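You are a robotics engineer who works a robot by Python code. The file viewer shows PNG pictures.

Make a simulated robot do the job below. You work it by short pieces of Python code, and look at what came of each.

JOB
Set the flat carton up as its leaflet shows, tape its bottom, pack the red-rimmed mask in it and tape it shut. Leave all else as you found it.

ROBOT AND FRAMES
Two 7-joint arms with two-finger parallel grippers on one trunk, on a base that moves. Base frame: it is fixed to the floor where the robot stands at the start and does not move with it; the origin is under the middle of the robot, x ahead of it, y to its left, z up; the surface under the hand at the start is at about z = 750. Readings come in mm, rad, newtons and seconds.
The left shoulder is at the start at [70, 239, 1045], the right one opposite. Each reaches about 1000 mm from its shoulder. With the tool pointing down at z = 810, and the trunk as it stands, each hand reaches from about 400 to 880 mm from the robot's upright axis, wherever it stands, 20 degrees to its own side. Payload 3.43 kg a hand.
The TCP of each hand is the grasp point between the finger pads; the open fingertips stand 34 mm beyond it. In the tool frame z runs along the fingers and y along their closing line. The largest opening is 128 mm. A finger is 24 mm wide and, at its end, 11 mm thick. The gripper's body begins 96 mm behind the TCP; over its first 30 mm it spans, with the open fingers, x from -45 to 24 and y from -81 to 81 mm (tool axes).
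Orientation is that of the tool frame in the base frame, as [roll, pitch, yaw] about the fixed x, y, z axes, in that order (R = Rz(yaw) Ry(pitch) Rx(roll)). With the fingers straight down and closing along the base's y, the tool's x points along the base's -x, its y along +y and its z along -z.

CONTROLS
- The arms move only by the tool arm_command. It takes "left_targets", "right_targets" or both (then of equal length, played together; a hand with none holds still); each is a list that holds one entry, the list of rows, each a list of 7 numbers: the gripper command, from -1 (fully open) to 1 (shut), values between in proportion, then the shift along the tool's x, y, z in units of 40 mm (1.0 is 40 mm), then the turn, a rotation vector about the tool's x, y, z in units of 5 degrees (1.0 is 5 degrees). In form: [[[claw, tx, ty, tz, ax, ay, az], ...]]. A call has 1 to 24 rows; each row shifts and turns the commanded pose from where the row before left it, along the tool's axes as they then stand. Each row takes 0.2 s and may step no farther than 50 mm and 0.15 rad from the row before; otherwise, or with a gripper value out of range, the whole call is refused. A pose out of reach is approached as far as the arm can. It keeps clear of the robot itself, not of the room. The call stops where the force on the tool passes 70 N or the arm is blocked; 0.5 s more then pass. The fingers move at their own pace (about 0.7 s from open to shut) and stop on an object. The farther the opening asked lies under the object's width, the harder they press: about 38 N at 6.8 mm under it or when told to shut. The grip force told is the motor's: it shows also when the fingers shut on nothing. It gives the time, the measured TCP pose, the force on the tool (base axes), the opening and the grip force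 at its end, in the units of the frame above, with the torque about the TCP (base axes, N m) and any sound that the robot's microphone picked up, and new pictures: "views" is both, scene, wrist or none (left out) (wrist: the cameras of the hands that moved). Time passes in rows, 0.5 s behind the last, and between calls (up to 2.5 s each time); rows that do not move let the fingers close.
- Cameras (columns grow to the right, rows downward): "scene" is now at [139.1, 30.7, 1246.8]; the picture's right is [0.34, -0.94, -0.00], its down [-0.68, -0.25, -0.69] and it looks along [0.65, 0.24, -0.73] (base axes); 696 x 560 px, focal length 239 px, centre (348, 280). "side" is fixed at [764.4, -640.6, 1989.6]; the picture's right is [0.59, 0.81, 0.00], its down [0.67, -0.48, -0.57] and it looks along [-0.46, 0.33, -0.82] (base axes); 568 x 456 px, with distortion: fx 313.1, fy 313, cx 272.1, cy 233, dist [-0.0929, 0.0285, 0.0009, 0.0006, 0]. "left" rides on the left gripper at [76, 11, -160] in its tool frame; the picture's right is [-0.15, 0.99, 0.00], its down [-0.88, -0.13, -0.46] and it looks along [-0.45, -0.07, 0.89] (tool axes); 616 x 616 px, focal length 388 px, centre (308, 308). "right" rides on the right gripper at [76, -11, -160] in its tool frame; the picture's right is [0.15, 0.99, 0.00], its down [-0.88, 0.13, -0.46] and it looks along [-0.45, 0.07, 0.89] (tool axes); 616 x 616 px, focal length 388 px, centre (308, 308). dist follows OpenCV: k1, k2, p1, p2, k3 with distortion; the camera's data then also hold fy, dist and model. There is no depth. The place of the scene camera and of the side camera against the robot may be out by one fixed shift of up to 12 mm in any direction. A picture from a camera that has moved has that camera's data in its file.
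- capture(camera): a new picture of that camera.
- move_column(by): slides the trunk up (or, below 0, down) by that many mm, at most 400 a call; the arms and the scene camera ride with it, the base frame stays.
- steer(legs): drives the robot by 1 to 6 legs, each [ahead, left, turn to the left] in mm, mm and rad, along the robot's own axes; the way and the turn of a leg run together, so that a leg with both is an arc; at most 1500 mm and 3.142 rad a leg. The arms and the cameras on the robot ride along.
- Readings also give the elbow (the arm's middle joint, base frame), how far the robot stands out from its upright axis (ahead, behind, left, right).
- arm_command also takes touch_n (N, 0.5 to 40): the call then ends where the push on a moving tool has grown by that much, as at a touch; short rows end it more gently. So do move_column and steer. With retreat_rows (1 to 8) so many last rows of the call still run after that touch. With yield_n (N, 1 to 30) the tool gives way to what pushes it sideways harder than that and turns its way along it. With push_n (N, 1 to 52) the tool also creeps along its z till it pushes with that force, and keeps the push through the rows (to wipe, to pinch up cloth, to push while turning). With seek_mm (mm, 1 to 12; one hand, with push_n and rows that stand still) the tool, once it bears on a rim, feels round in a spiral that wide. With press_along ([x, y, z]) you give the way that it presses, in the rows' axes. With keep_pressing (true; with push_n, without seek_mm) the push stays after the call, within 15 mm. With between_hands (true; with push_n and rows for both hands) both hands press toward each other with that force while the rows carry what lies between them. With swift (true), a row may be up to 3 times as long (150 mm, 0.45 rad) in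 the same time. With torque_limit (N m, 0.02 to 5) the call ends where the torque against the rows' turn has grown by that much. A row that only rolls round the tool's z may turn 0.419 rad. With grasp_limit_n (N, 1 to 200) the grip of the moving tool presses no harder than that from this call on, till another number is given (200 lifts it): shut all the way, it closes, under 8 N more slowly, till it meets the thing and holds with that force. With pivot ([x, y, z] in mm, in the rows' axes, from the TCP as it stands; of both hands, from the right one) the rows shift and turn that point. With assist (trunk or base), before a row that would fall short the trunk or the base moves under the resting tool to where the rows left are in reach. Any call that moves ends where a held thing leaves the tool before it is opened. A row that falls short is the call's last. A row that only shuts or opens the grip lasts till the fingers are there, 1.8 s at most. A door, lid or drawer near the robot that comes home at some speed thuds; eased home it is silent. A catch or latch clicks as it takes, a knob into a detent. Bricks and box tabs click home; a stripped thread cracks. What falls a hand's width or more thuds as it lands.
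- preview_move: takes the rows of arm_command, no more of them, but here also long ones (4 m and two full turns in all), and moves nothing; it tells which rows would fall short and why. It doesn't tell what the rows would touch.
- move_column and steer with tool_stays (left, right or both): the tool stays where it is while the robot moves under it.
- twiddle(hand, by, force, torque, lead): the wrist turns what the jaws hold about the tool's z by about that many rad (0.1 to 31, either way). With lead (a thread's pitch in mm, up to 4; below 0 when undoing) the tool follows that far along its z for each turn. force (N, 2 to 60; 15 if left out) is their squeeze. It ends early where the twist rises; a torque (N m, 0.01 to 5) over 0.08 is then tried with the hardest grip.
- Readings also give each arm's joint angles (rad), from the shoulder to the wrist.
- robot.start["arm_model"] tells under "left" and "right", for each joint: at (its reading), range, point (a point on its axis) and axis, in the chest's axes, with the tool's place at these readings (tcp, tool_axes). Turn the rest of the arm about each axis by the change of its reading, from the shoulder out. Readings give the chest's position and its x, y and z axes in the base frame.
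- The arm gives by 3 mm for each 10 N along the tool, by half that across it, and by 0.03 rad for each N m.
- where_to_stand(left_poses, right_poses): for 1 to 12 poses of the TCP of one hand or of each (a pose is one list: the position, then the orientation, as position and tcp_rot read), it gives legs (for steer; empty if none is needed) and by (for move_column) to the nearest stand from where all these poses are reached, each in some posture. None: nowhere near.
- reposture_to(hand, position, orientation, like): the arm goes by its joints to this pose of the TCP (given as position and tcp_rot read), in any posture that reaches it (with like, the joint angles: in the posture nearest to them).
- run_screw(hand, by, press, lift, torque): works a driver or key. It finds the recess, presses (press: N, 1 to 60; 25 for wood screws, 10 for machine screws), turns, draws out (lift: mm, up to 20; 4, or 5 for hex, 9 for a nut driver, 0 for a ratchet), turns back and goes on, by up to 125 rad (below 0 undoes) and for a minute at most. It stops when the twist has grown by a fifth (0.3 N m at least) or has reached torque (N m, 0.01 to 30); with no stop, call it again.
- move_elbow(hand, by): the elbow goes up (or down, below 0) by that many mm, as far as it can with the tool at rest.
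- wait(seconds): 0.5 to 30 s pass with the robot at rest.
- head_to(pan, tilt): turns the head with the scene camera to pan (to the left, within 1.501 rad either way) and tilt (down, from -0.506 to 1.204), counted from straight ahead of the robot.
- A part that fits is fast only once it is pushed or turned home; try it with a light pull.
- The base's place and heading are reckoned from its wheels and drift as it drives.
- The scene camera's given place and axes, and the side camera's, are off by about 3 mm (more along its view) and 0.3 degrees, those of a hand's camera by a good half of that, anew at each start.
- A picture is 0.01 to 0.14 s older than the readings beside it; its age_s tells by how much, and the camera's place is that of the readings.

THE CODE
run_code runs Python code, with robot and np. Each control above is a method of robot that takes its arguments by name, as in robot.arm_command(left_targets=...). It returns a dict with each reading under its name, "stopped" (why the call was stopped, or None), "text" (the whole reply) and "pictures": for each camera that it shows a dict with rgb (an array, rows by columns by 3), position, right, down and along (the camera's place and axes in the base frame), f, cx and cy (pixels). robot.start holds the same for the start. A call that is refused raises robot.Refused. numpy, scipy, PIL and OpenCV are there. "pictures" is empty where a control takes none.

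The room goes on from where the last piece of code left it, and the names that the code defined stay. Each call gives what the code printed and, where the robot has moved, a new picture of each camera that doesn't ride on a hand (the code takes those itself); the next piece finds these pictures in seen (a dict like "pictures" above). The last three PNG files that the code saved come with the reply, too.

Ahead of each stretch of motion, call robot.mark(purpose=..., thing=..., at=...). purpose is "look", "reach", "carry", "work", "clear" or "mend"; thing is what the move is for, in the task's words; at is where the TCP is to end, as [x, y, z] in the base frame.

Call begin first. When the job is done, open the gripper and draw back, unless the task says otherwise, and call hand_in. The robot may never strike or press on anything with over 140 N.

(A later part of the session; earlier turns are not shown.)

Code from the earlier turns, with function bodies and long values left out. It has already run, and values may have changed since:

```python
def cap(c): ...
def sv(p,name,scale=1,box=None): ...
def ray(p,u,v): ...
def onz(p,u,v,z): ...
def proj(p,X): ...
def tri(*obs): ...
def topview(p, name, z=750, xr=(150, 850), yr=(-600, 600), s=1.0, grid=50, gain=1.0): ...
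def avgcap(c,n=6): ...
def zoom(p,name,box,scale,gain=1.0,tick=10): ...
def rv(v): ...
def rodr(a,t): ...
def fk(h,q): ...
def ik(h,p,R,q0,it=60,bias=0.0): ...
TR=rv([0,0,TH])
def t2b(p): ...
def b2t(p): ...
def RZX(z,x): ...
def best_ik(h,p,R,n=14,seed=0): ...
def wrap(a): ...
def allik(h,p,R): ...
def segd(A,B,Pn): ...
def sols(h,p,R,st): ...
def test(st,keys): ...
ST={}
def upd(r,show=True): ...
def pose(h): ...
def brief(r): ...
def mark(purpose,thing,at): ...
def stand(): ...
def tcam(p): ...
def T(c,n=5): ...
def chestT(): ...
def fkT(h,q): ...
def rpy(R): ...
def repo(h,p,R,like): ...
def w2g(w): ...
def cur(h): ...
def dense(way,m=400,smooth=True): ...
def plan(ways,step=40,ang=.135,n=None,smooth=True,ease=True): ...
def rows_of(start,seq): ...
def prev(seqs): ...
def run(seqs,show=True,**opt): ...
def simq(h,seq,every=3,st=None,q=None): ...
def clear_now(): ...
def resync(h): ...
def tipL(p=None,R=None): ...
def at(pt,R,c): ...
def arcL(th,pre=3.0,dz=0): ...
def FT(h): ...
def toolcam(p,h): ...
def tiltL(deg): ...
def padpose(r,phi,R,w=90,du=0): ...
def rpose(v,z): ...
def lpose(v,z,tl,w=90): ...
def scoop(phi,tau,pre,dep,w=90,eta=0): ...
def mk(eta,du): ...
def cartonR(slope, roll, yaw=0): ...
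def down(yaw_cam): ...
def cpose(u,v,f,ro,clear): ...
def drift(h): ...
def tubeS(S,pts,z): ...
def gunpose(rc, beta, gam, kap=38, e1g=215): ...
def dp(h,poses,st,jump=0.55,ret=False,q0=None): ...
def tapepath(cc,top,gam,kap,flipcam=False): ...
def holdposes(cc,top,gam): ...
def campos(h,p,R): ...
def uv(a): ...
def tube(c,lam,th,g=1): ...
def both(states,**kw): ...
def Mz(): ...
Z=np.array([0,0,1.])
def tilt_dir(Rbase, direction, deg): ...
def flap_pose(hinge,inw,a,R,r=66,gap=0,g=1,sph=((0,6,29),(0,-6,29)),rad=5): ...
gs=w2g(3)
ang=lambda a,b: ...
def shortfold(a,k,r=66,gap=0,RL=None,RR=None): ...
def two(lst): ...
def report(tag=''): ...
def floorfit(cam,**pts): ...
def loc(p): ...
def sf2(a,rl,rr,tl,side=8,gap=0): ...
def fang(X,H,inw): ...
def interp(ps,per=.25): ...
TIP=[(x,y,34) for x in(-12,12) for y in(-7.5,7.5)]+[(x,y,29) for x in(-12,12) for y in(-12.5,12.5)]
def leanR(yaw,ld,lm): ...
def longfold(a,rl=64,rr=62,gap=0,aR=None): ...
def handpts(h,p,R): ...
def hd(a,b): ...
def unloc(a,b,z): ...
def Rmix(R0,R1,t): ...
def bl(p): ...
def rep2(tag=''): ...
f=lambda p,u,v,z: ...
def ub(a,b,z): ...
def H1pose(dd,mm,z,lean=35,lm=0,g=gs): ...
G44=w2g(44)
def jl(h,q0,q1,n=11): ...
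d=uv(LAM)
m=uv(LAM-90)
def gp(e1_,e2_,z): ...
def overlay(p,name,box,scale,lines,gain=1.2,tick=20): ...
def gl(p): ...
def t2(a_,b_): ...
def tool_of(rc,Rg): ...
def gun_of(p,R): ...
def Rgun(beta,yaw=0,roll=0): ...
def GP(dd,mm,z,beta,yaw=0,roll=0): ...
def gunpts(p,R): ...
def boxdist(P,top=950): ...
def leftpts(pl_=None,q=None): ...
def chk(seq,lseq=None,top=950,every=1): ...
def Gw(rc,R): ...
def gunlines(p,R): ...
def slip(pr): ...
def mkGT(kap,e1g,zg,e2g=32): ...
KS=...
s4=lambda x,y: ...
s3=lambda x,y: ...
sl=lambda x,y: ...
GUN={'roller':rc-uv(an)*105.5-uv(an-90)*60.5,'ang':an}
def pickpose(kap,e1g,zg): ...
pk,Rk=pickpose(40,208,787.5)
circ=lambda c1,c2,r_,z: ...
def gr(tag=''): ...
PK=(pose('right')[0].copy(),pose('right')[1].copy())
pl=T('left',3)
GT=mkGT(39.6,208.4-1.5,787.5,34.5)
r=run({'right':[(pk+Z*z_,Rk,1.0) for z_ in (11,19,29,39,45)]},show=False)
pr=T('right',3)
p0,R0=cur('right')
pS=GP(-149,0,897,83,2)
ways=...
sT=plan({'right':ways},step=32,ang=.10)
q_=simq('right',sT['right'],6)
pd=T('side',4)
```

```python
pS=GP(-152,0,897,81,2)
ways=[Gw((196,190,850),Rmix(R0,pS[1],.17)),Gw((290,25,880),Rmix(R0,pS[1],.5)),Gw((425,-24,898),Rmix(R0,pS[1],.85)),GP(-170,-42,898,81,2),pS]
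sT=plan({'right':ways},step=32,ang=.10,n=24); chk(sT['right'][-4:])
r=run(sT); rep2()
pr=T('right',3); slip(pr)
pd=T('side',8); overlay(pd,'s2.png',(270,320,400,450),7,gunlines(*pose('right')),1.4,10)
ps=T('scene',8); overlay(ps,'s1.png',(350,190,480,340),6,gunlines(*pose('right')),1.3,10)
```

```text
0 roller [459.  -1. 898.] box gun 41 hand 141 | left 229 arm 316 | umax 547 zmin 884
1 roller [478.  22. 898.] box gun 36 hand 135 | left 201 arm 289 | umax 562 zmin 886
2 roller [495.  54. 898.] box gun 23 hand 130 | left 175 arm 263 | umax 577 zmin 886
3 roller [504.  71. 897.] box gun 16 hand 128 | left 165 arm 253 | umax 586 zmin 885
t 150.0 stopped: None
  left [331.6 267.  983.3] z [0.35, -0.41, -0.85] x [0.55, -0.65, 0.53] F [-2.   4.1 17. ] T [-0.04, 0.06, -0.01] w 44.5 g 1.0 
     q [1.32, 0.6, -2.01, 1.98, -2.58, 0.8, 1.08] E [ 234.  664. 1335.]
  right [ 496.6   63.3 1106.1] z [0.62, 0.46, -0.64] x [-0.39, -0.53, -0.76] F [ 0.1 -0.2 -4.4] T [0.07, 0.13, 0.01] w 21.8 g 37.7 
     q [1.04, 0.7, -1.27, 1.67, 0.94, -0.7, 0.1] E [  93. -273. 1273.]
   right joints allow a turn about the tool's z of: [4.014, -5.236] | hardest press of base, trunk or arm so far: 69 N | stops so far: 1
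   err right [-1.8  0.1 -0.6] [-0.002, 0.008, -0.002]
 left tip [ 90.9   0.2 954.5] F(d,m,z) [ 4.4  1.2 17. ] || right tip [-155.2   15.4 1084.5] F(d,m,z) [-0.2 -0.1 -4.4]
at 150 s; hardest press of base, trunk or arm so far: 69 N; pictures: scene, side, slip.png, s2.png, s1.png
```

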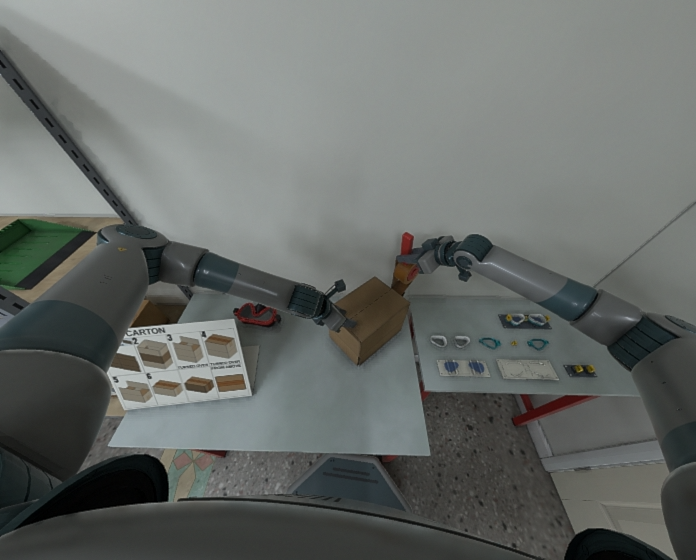

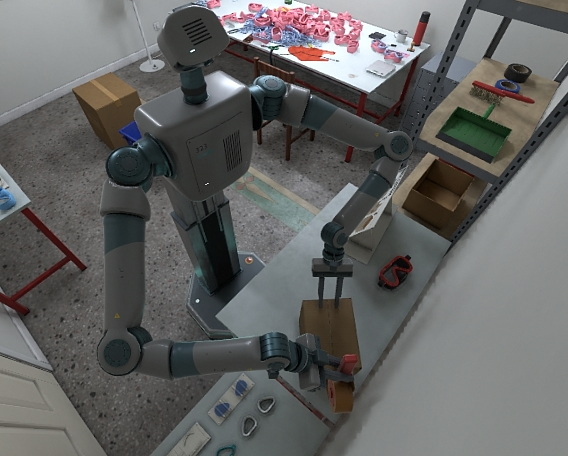

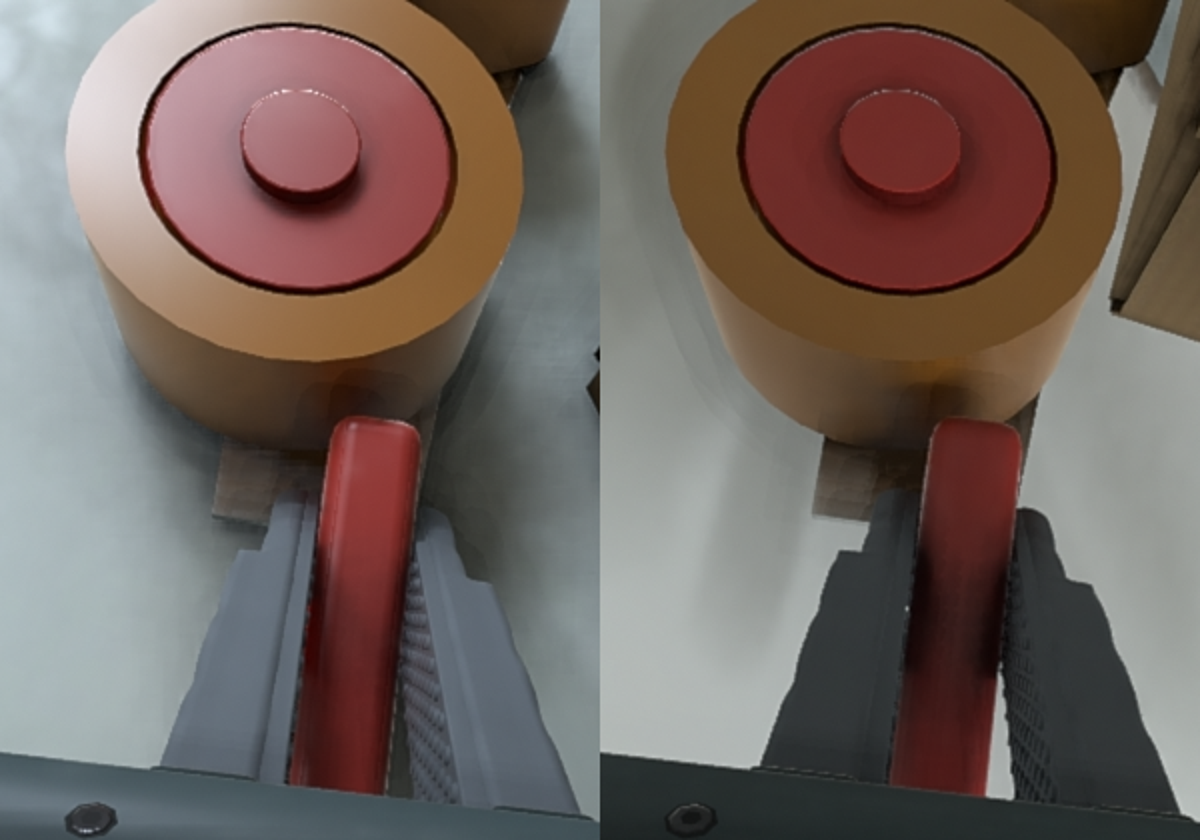

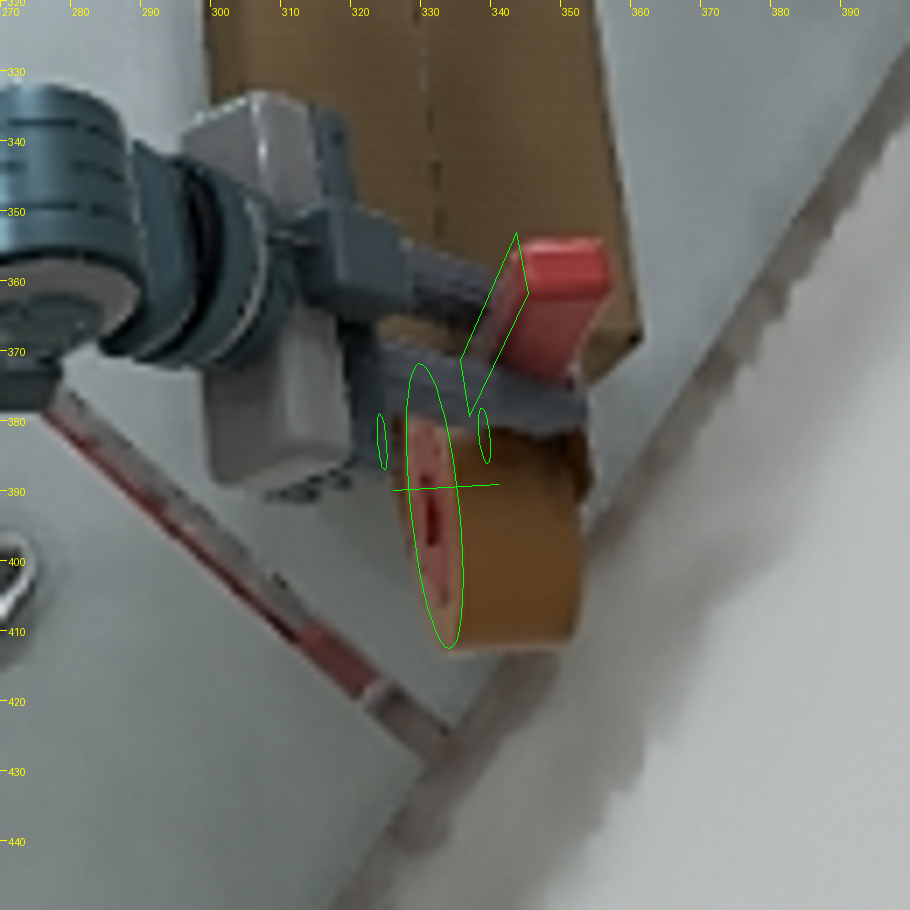

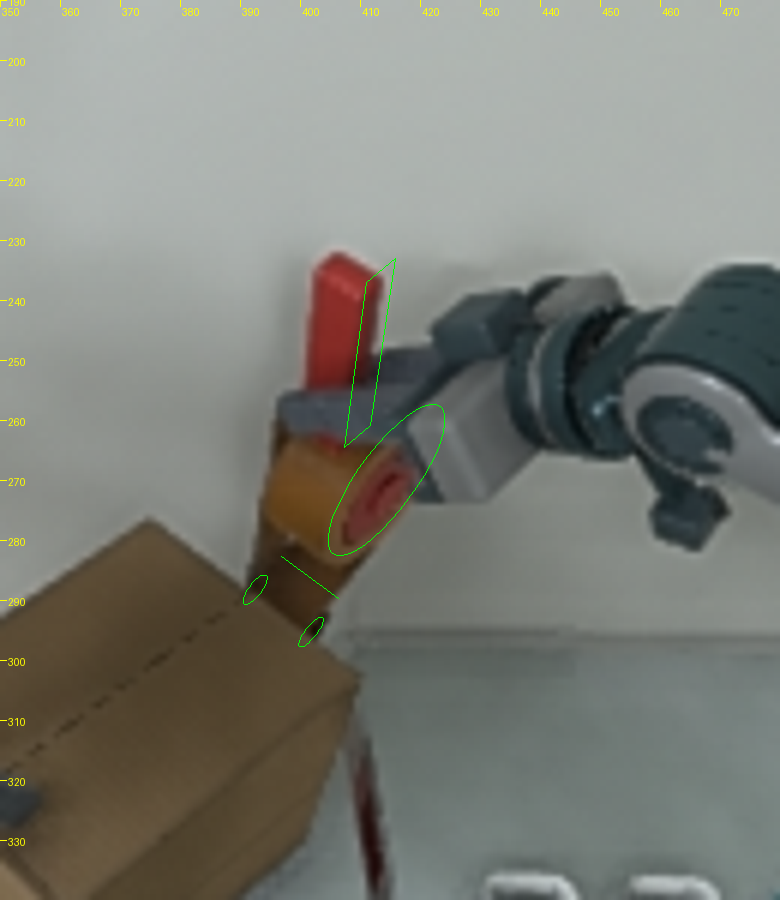

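```python
WG=4.25; CG=np.array([122.,57,4])
def rg(tag=''):
    p,R=pose('right');o,Rg=gun_of(p,R);F=FT('right')+Z*WG;Tq=np.array(ST['right_torque'])@TR-np.cross((o+Rg@CG-p)/1000,-Z*WG)
    FL=FT('left'); be=np.degrees(np.arctan2(Rg[2,0],Rg[:,0]@d))
    print(tag,'roller',bl(o),'beta %.1f'%be,'F(d,m,z)',np.round([F@d,F@m,F[2]],1),'T(d,m,z)',np.round([Tq@d,Tq@m,Tq[2]],2).tolist(),'w',ST['right_gripper_width'],'| left F',np.round([FL@d,FL@m,FL[2]],1),bl(pose('left')[0]),'t',ST['clock'])
def snd(r):
    ex=[l for l in r.get('text','').split('\n') if not any(l.startswith(s) for s in('clock','left','right','trunk travel','robot x','stands out','chest','head pan','hardest','stops so far'))]
    if ex or r['stopped']: print('   >>',r['stopped'],' | '.join(ex))
rg('free')
mark('work','tape on the carton bottom',GP(-130,0,897,86,2)[0])
r=run({'right':[GP(-143,1,897,83,2),GP(-137,1,897,85,2),GP(-133,1,897,86,2),GP(-130,1,897,86,2),GP(-130,1,897,86,2)]},show=False); rg('press'); snd(r)
pr=T('right',3); zoom(pr,'r.png',(300,0,616,250),3,1.6,20)
ps=T('scene',6); zoom(ps,'s1.png',(360,250,440,330),10,1.5,10)
```

```text
free roller [-150.    -2.7  896.3] beta 81.2 F(d,m,z) [-0.2 -0.1 -0.2] T(d,m,z) [-0.01, -0.01, 0.01] w 21.8 | left F [ 4.4  1.2 17. ] [109.1   0.6 983.3] t 150.0
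press roller [-136.2   -0.4  896.5] beta 84.5 F(d,m,z) [-2.4  0.   0.5] T(d,m,z) [-0.07, -0.57, 0.06] w 21.8 | left F [ 4.4  0.1 16.9] [109.1   0.6 983.3] t 151.2
at 151 s; hardest press of base, trunk or arm so far: 69 N; pictures: scene, side, r.png, s1.png
```

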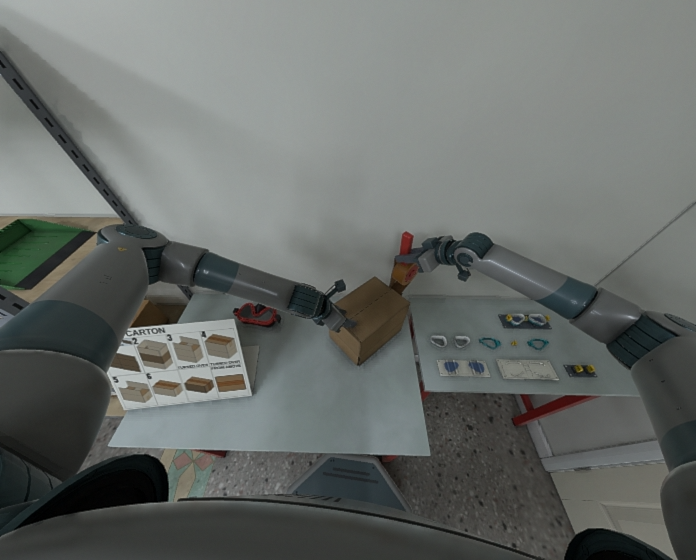

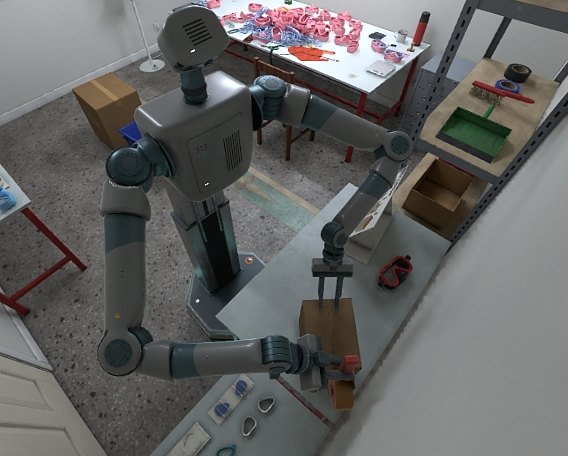

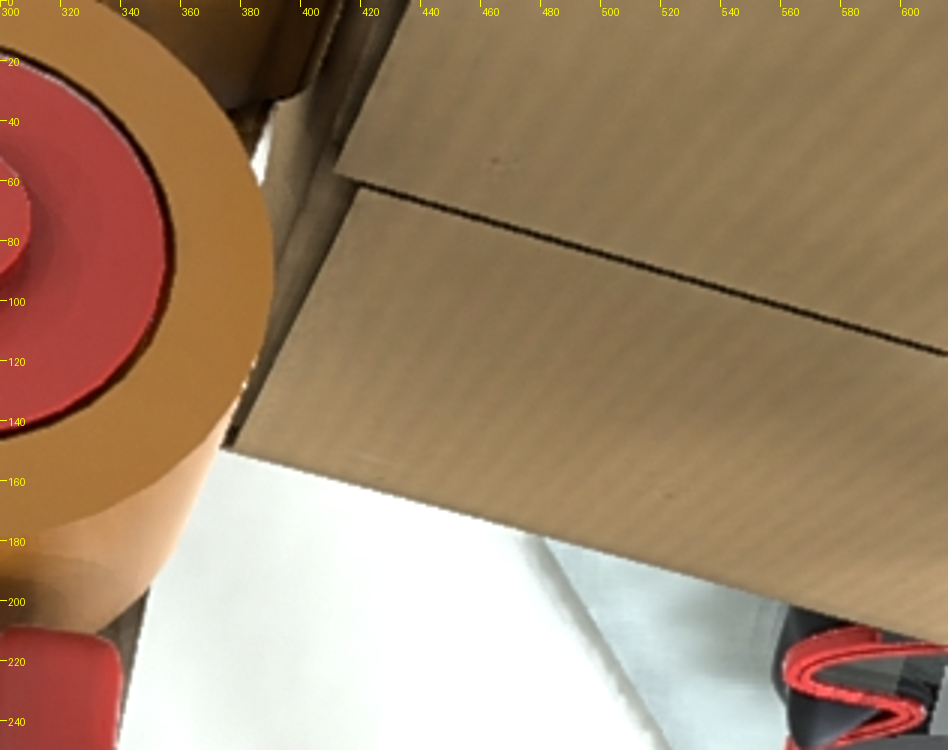

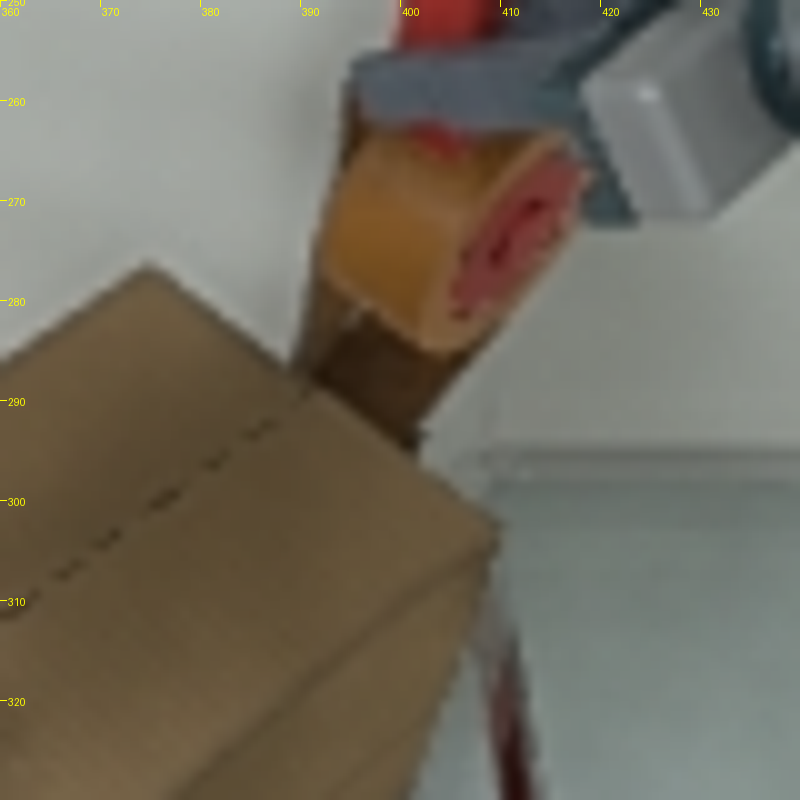

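```python
PRa=pr
r=run({'right':[GP(-126,1,897,87,2),GP(-124,1,897,87.5,2),GP(-124,1,897,87.5,2)]},show=False); rg('press'); snd(r)
r=run({'right':[GP(-124,1,z_,87.5,2) for z_ in (902,910,918,926,932)]},show=False); rg('up'); snd(r)
pr=T('right',3); zoom(pr,'r.png',(150,0,616,250),2.4,1.6,20)
ps=T('scene',6); zoom(ps,'s1.png',(360,240,440,320),10,1.5,10)
pd=T('side',8); zoom(pd,'s2.png',(290,340,380,430),10,1.5,10)
```

```text
press roller [-136.1   -0.1  896.2] beta 85.2 F(d,m,z) [-5.2  0.5  1. ] T(d,m,z) [0.01, -1.07, 0.08] w 21.8 | left F [ 4.9  0.2 17.7] [109.1   0.6 983.3] t 151.9
   >> None heard: rip
up roller [-134.9   -0.3  931.5] beta 84.8 F(d,m,z) [-5.   0.5  0.2] T(d,m,z) [-0.02, -1.28, 0.02] w 21.8 | left F [ 6.   0.4 18.2] [109.1   0.6 983.3] t 153.4
   >> None heard: rip
at 153 s; hardest press of base, trunk or arm so far: 69 N; pictures: scene, side, r.png, s1.png, s2.png
```

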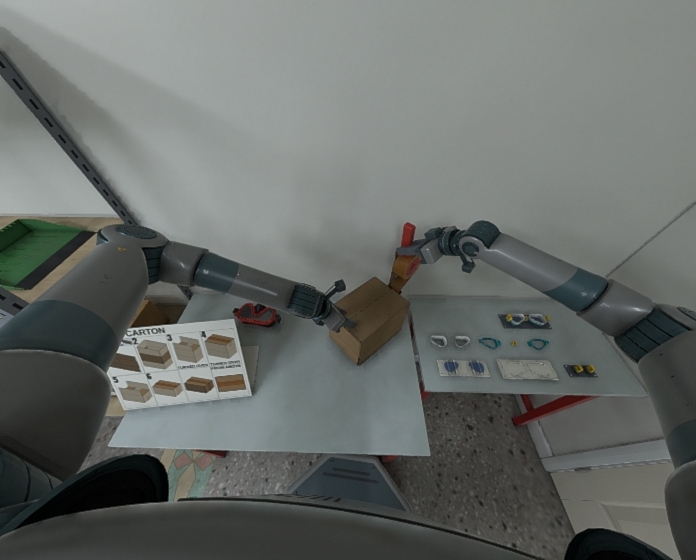

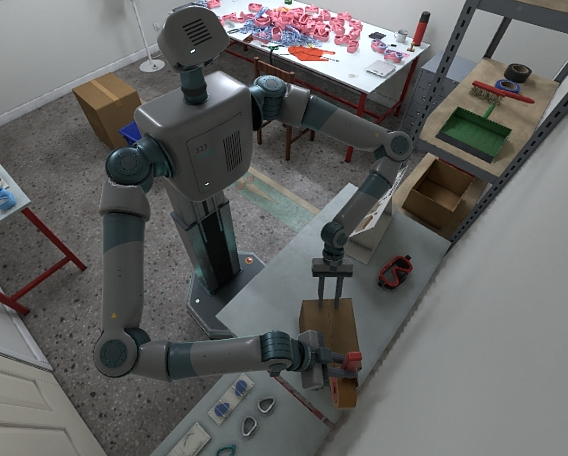

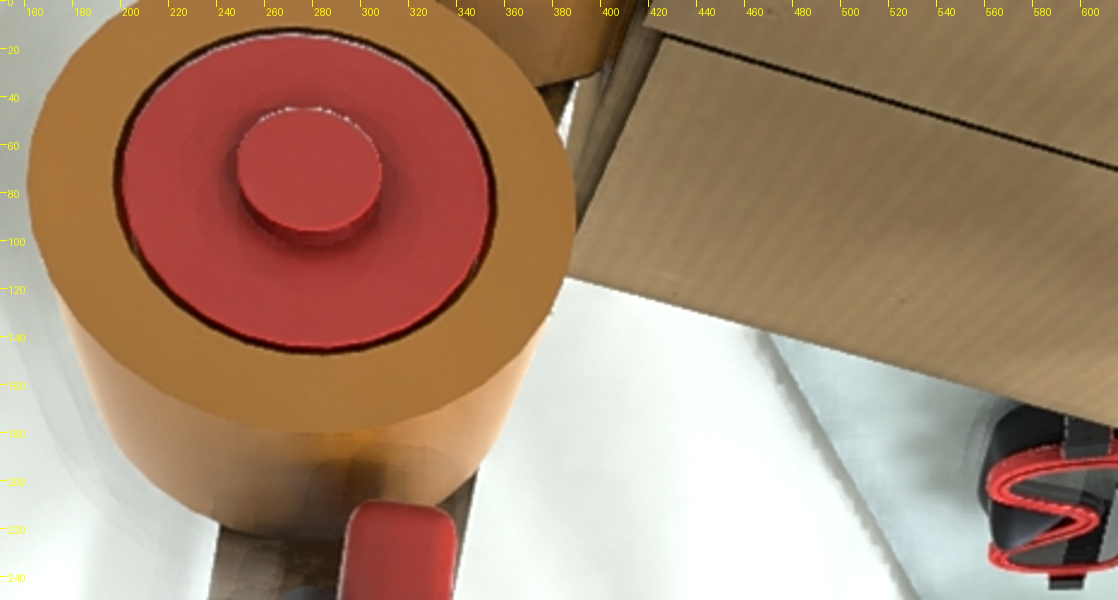

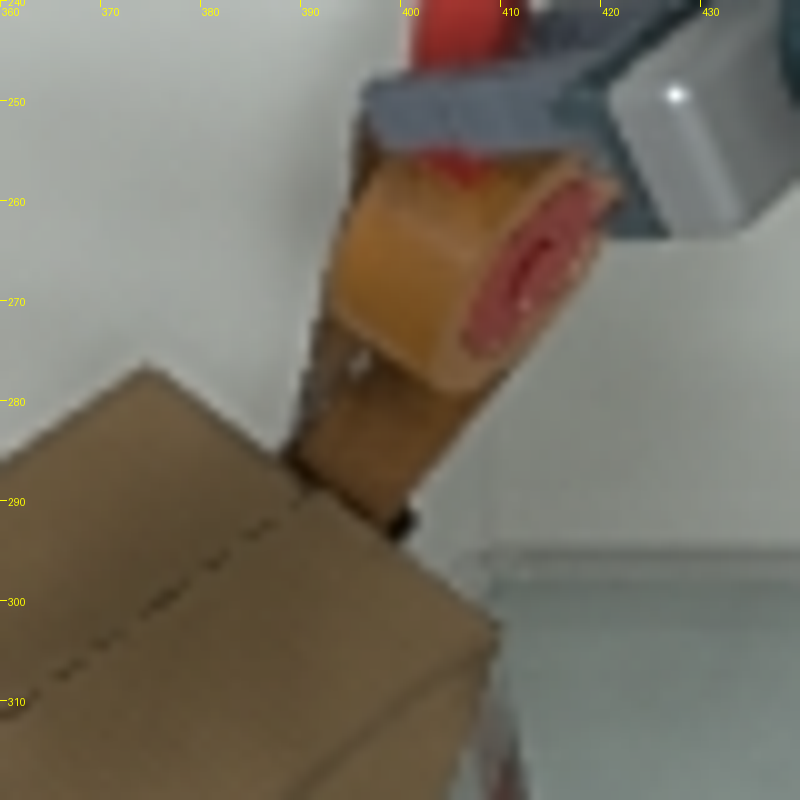

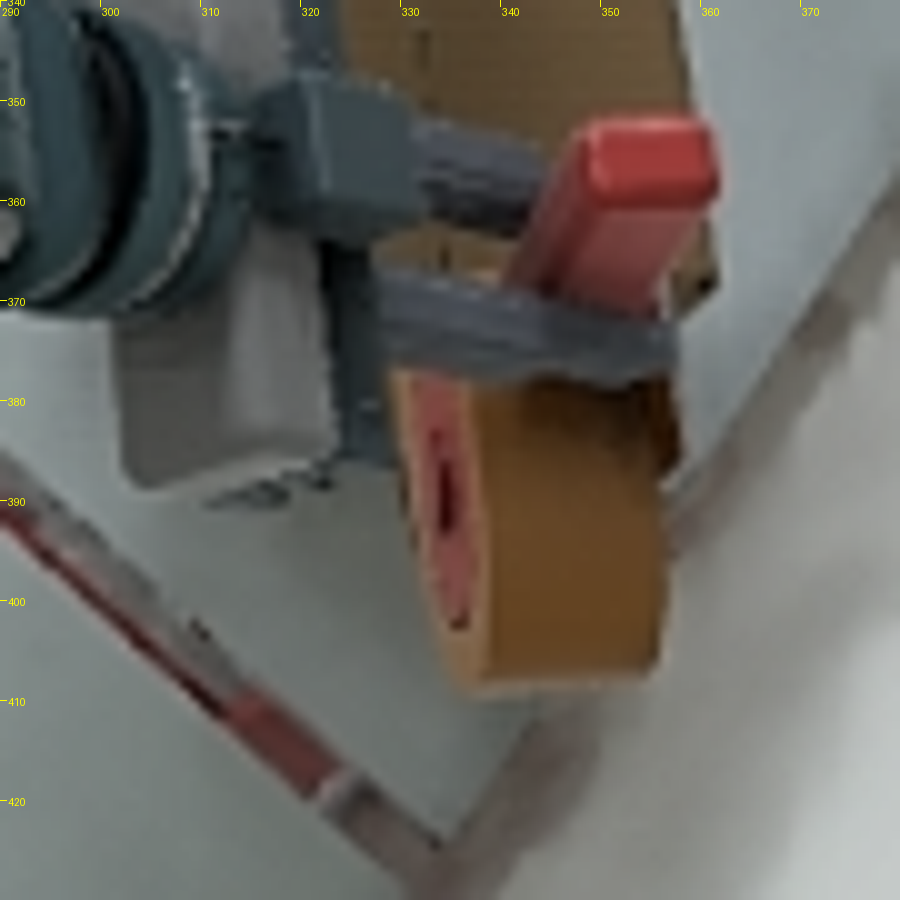

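```python
seq=[GP(-125,1,939,87.5,2),GP(-126,1,946,87,1.8),GP(-125,1,952,86,1.5),GP(-121,1,956,85,1),GP(-114,1,957.5,84,.5),GP(-104,1,957.5,83,0),GP(-92,1,957.5,82),GP(-80,1,957.5,81)]
chk(seq[-1:])
r=run({'right':seq},show=False); rg('top'); snd(r)
pl=T('left',3); zoom(pl,'l.png',(60,0,560,380),2,1.4,20)
ps=T('scene',6); zoom(ps,'s1.png',(340,240,440,340),9,1.5,10)
pd=T('side',8); zoom(pd,'s2.png',(290,320,380,410),10,1.5,10)
```

```text
0 roller [457. 126. 957.] box gun -4 hand 187 | left 120 arm 186 | umax 538 zmin 946
top roller [-81.    1.  959.3] beta 80.3 F(d,m,z) [-0.5 -0.   5.8] T(d,m,z) [-0.05, -0.16, -0.02] w 21.8 | left F [ 3.6  0.5 16.9] [109.1   0.7 983.3] t 155.5
   >> None heard: rip, rip
at 155 s; hardest press of base, trunk or arm so far: 69 N; pictures: scene, side, l.png, s1.png, s2.png
```

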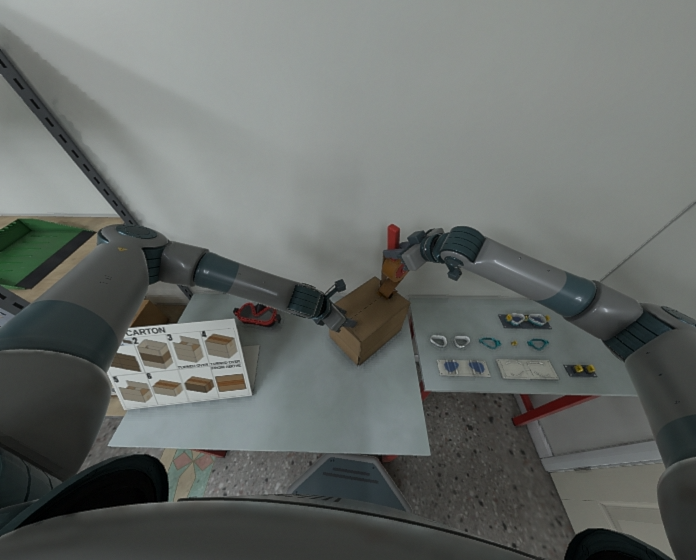

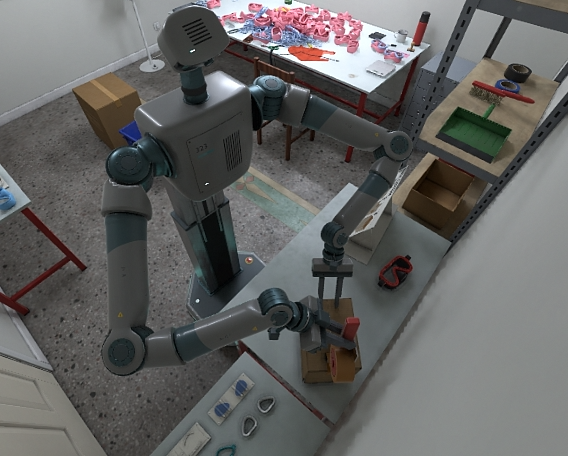

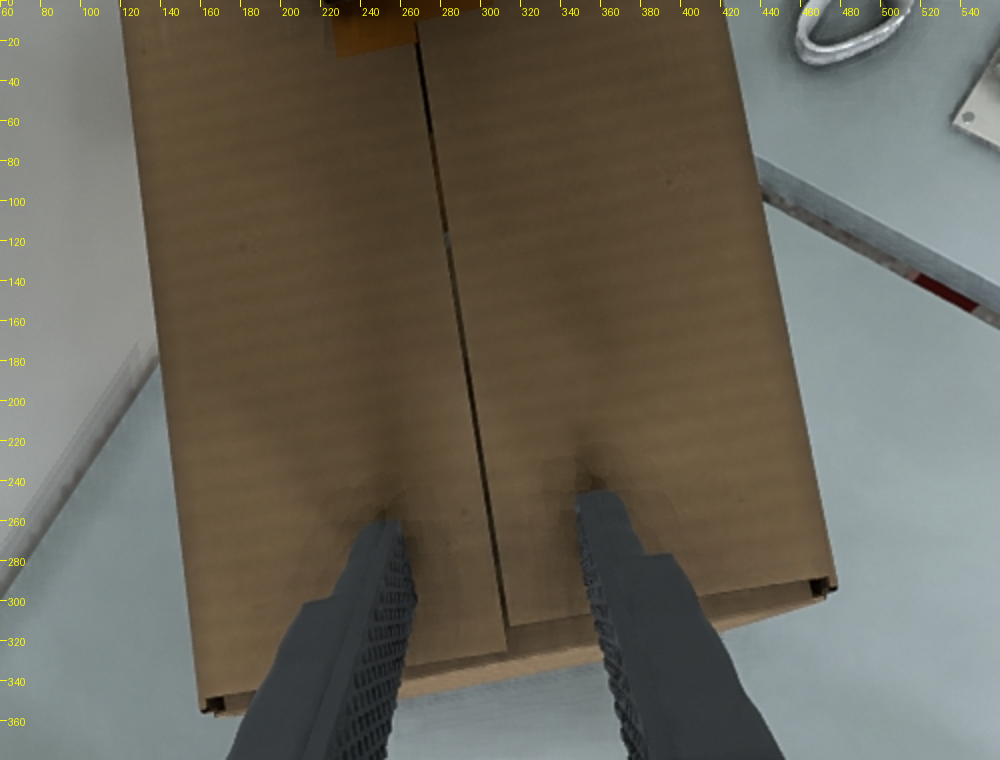

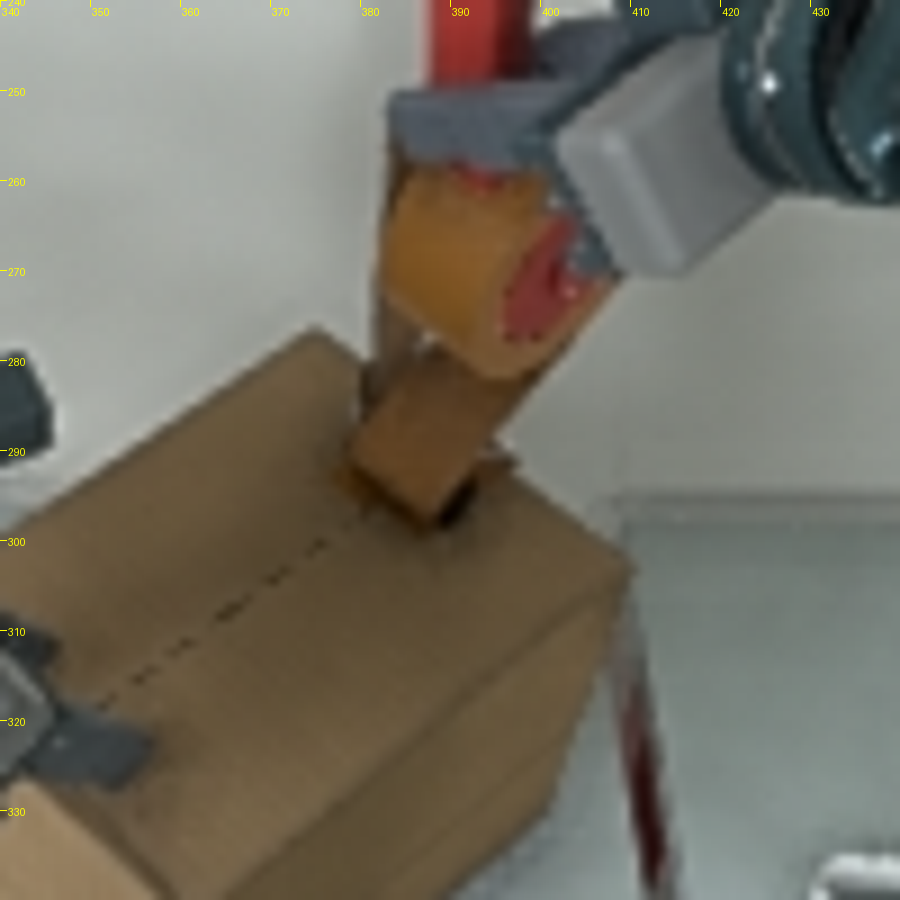

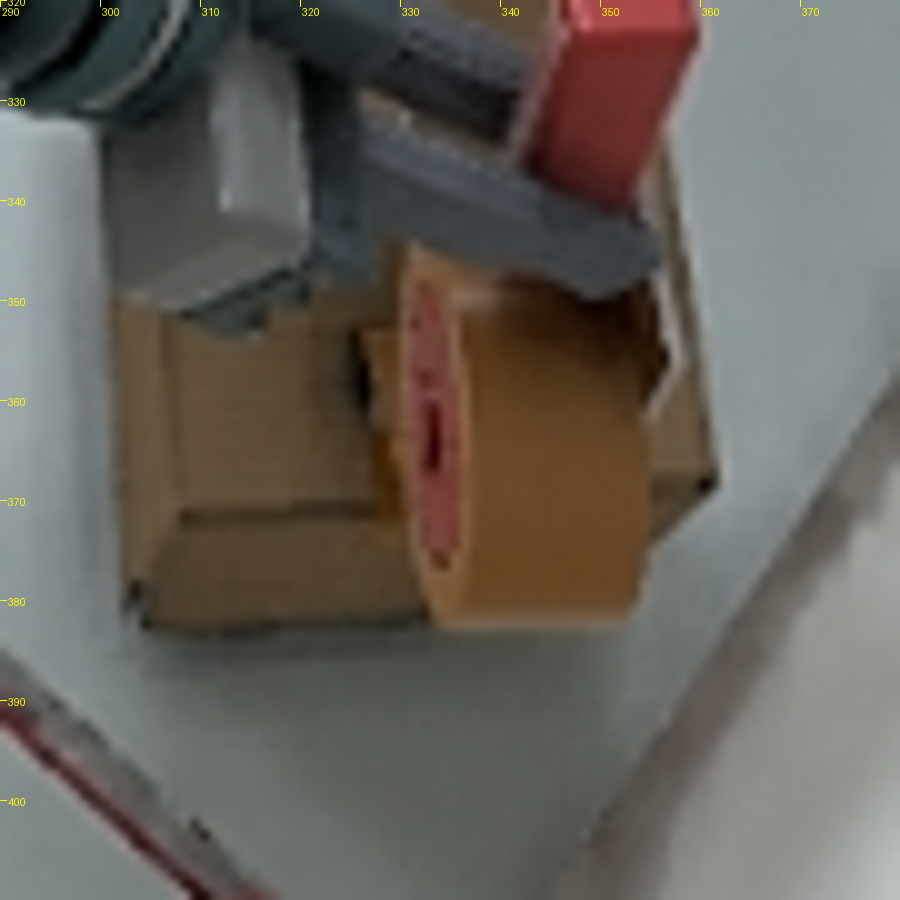

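```python
seq=[GP(a_,1,956.5,b_) for a_,b_ in [(-70,80),(-55,78.5),(-40,77),(-25,75.5),(-12,74),(-5,73)]]
chk(seq[-1:])
r=run({'right':seq},show=False); rg('top'); snd(r); print(ST['right_joint angles'])
pl=T('left',3); zoom(pl,'l.png',(60,0,560,380),2,1.4,20)
ps=T('scene',6); zoom(ps,'s1.png',(320,240,420,340),9,1.5,10)
pd=T('side',10); zoom(pd,'s2.png',(295,330,365,390),14,1.9,10)
```

```text
0 roller [407. 182. 956.] box gun -5 hand 183 | left 35 arm 79 | umax 477 zmin 945
top roller [ -8.    2.3 959. ] beta 71.7 F(d,m,z) [-1.2  0.5  8.4] T(d,m,z) [-0.01, -0.48, 0.0] w 21.8 | left F [ 3.6  0.5 16.7] [109.1   0.7 983.2] t 157.1
   >> None heard: rip
[1.023, 0.518, -1.304, 2.145, 0.401, -1.253, 0.586]
at 157 s; hardest press of base, trunk or arm so far: 69 N; pictures: scene, side, l.png, s1.png, s2.png
```

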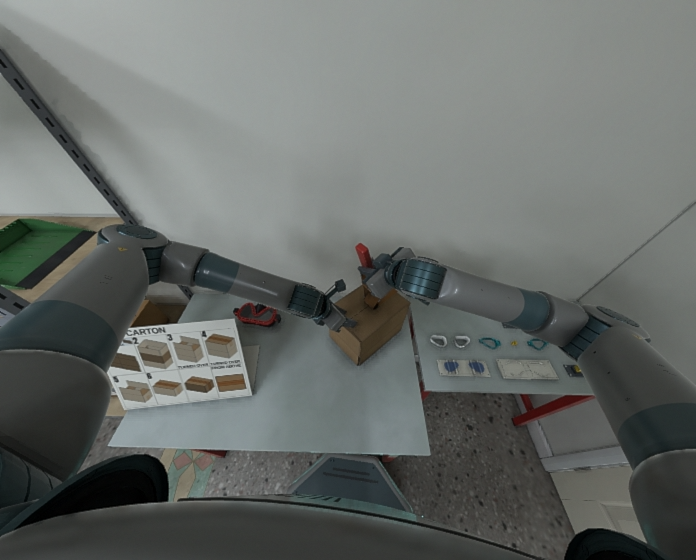

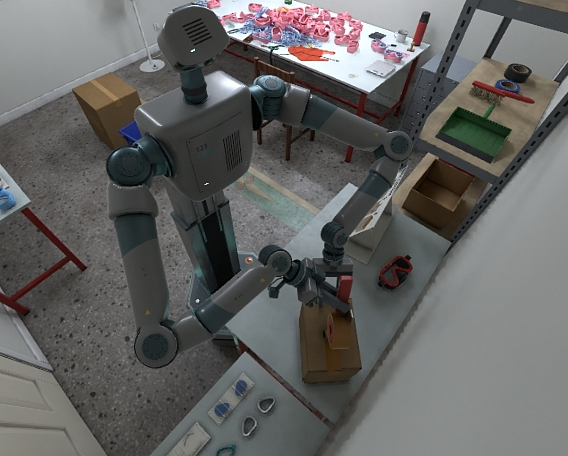

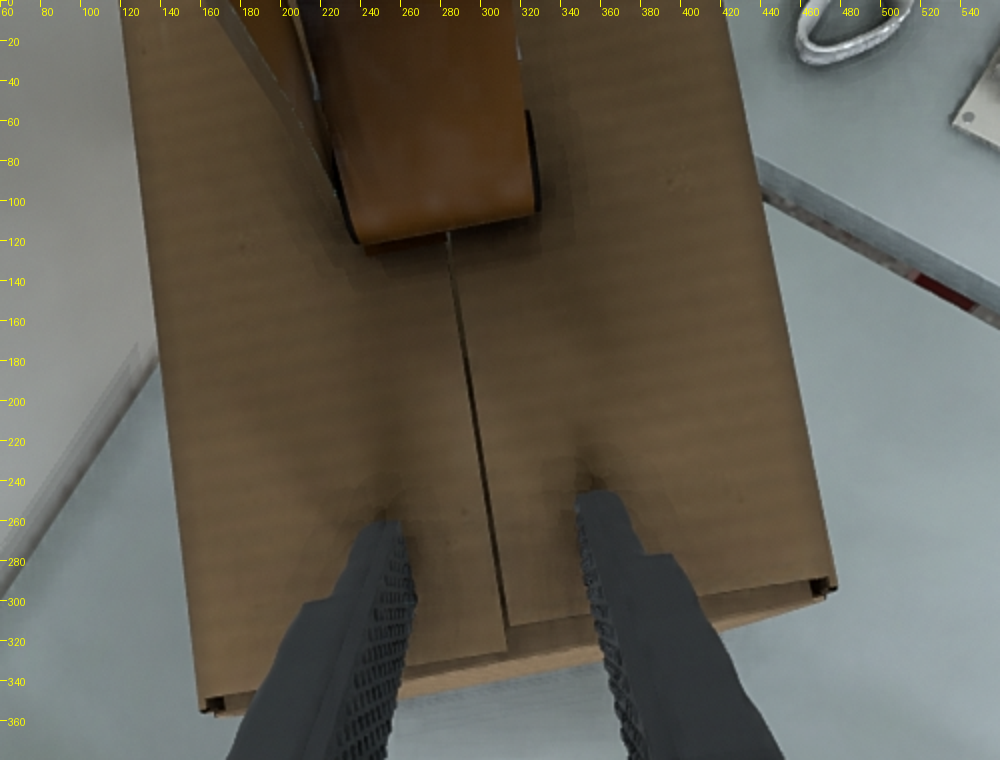

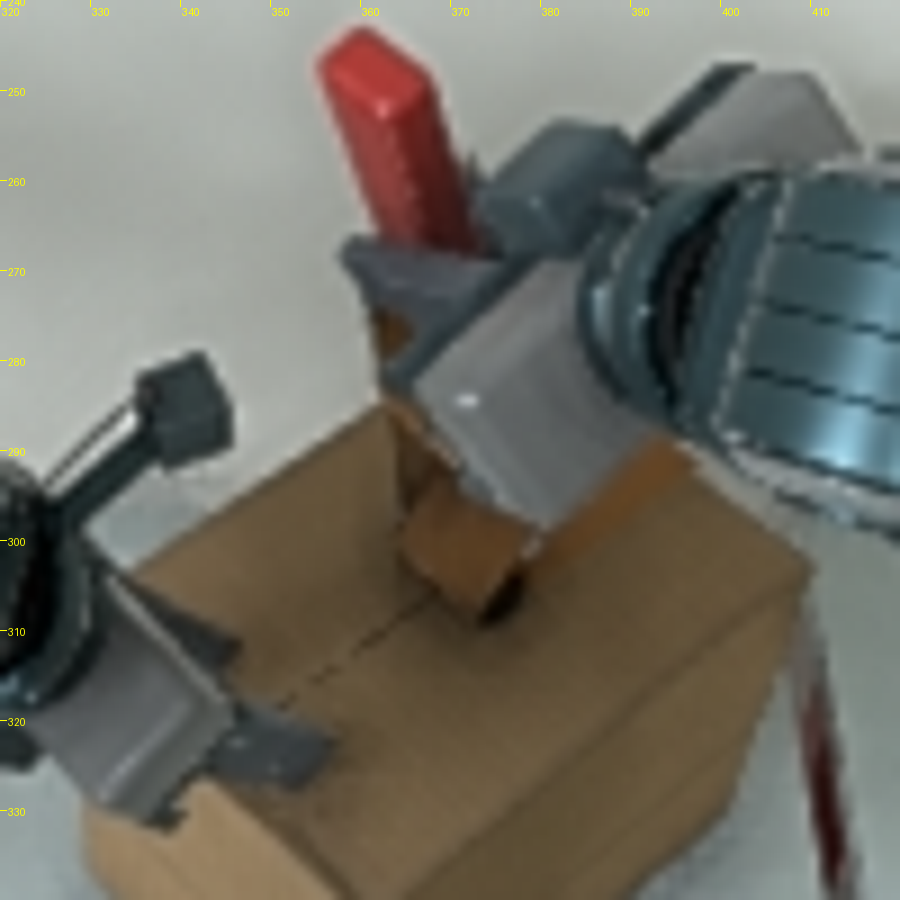

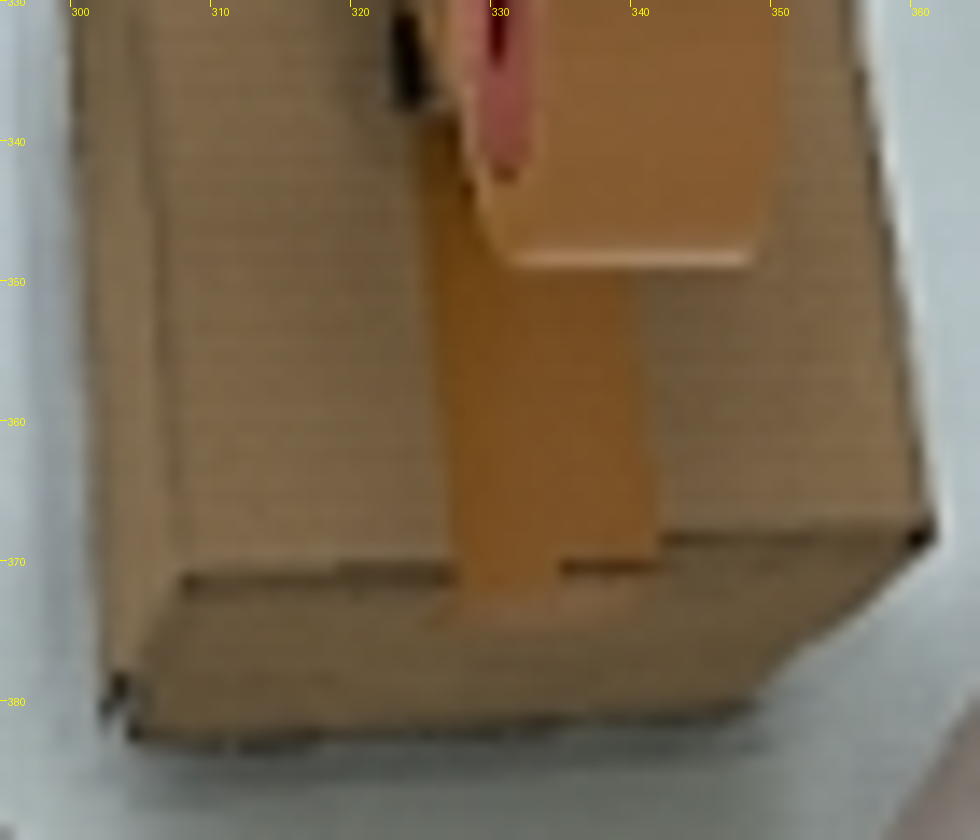

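```python
def H2pose(dd,mm,z,ld=14,lm=27,g=gs):
    R=RZX(-Z-d*np.tan(np.radians(ld))-m*np.tan(np.radians(lm)),-d)
    offs=np.array([R@np.array(t,float) for t in TIP]); lo=offs[offs[:,2].argmin()]
    return (ub(dd,mm,z)-lo,R,g)
pL,RL=cur('left')
h2=H2pose(35,72,940)
wl=[(pL+Z*26+d*6+m*6,RL,G44),(H2pose(88,62,975,26,14,w2g(20))),H2pose(45,73,968),h2]
sL=plan({'left':wl},step=26,ang=.11); n_=len(sL['left']); print(n_)
rnow=(*cur('right'),1.0)
for i,x in enumerate(sL['left']):
    Lp=handpts('left',*x[:2]);A_=np.r_[gunpts(*rnow[:2]),handpts('right',*rnow[:2])]
    print(i,bl(x[0]),'gap %.0f'%np.linalg.norm(A_[:,None]-Lp[None],axis=-1).min(),'umax %.0f'%Lp[:,0].max(),'tip zmin %.0f'%min((x[0]+x[1]@np.array(t,float))[2] for t in TIP))
prev(sL); ql=simq('left',sL['left'],3)
rest=[GP(a_,1,z_,b_) for a_,z_,b_ in [(20,956,68),(50,956,61),(80,955,54),(110,955,47),(125,953,44),(130,940,43),(130,900,43),(132,898,54),(136,895,66)]]
t_,R_,pts=fkT('left',ql); Lp=handpts('left',*h2[:2])
for x in rest:
    A_=np.r_[gunpts(*x[:2]),handpts('right',*x[:2])]
    print('gap hand %.0f forearm %.0f'%(np.linalg.norm(A_[:,None]-Lp[None],axis=-1).min(),segd(pts[3],pts[5],A_)[0]-52),'box',boxdist(handpts('right',*x[:2])).round())
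prev({'right':rest}); simq('right',rest,1)
```

```text
9
0 [111.7   3.8 986.3] gap 35 umax 374 tip zmin 951
1 [ 116.2   13.  1003.8] gap 43 umax 382 tip zmin 968
2 [ 108.8   35.3 1009.3] gap 41 umax 412 tip zmin 973
3 [  96.4   57.2 1011.4] gap 54 umax 443 tip zmin 975
4 [  82.    71.2 1011.3] gap 49 umax 475 tip zmin 975
5 [  63.5   78.7 1009.3] gap 24 umax 513 tip zmin 973
6 [  45.4   82.2 1005.1] gap 24 umax 548 tip zmin 970
7 [ 34.   82.2 987.5] gap 28 umax 562 tip zmin 952
8 [ 30.7  81.6 975.3] gap 29 umax 564 tip zmin 940
rows 9 | every row is in reach
   0 [332. 271. 986.] [1.33, 0.61, -2.01, 1.98, -2.55, 0.78, 1.05] m0.31 E [ 234.  667. 1340.] W [ 251.  366. 1186.] cl226 
   3 [ 382.  295. 1011.] [1.39, 0.66, -1.94, 1.76, -1.84, 0.64, 0.49] m0.63 E [ 232.  684. 1367.] W [ 347.  403. 1218.] cl235 
   6 [ 435.  273. 1005.] [1.38, 0.46, -1.89, 1.25, -1.08, 0.91, -0.16] m0.68 E [ 263.  605. 1355.] W [ 472.  381. 1212.] cl259 
   8 [444. 262. 975.] [1.32, 0.39, -1.89, 1.09, -1.02, 0.95, -0.26] m0.68 E [ 266.  574. 1332.] W [ 489.  369. 1181.] cl246 
gap hand 29 forearm 119 box 179.0
gap hand 24 forearm 113 box 172.0
gap hand 19 forearm 112 box 167.0
gap hand 24 forearm 122 box 176.0
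gap hand 27 forearm 130 box 183.0
gap hand 35 forearm 137 box 177.0
gap hand 53 forearm 159 box 150.0
gap hand 39 forearm 138 box 142.0
gap hand 32 forearm 123 box 134.0
rows 9 | right hand would fall short: row 3, 4, 5, 6, 7, 8, 9 (row 3: the arm would meet the other arm; short by 32.0 mm and 0.07 rad; another posture of the arm reaches the last pose; with assist the robot looks for a place from which the rows are in reach)
   0 [ 354.  228. 1161.] [1.03, 0.44, -1.39, 2.18, 0.29, -1.36, 0.65] m0.33 E [ 146. -181. 1242.] W [ 180.  150. 1300.] cl417 
   1 [ 317.  269. 1154.] [0.96, 0.31, -1.44, 2.22, 0.11, -1.56, 0.6] m0.29 E [ 150. -125. 1207.] W [ 133.  203. 1285.] cl382 
   2 [ 282.  309. 1143.] [0.89, 0.17, -1.52, 2.21, -0.08, -1.72, 0.52] m0.29 E [ 143.  -66. 1174.] W [  87.  255. 1264.] cl349 
   3 [ 247.  348. 1130.] [0.81, 0.04, -1.6, 2.15, -0.27, -1.83, 0.43] m0.18 E [ 124.   -9. 1145.] W [  43.  305. 1240.] cl320 
   4 [ 231.  366. 1122.] [0.8, -0.01, -1.66, 2.11, -0.33, -1.87, 0.43] m0.14 E [ 121.   15. 1141.] W [  24.  327. 1226.] cl316 
   5 [ 226.  372. 1106.] [0.78, -0.02, -1.7, 2.08, -0.36, -1.86, 0.44] m0.15 E [ 116.   19. 1136.] W [  17.  334. 1209.] cl311 
   6 [ 226.  372. 1066.] [0.75, 0.0, -1.74, 2.0, -0.4, -1.78, 0.5] m0.22 E [ 103.   10. 1124.] W [  17.  334. 1169.] cl299 
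   7 [ 247.  348. 1086.] [0.77, 0.1, -1.61, 2.11, -0.23, -1.69, 0.56] m0.31 E [ 111.  -31. 1133.] W [  53.  294. 1207.] cl308 
   8 [ 272.  320. 1098.] [0.85, 0.21, -1.53, 2.17, -0.01, -1.56, 0.69] m0.35 E [ 129.  -83. 1162.] W [  95.  246. 1235.] cl337
at 157 s; hardest press of base, trunk or arm so far: 69 N; pictures: scene, side
```

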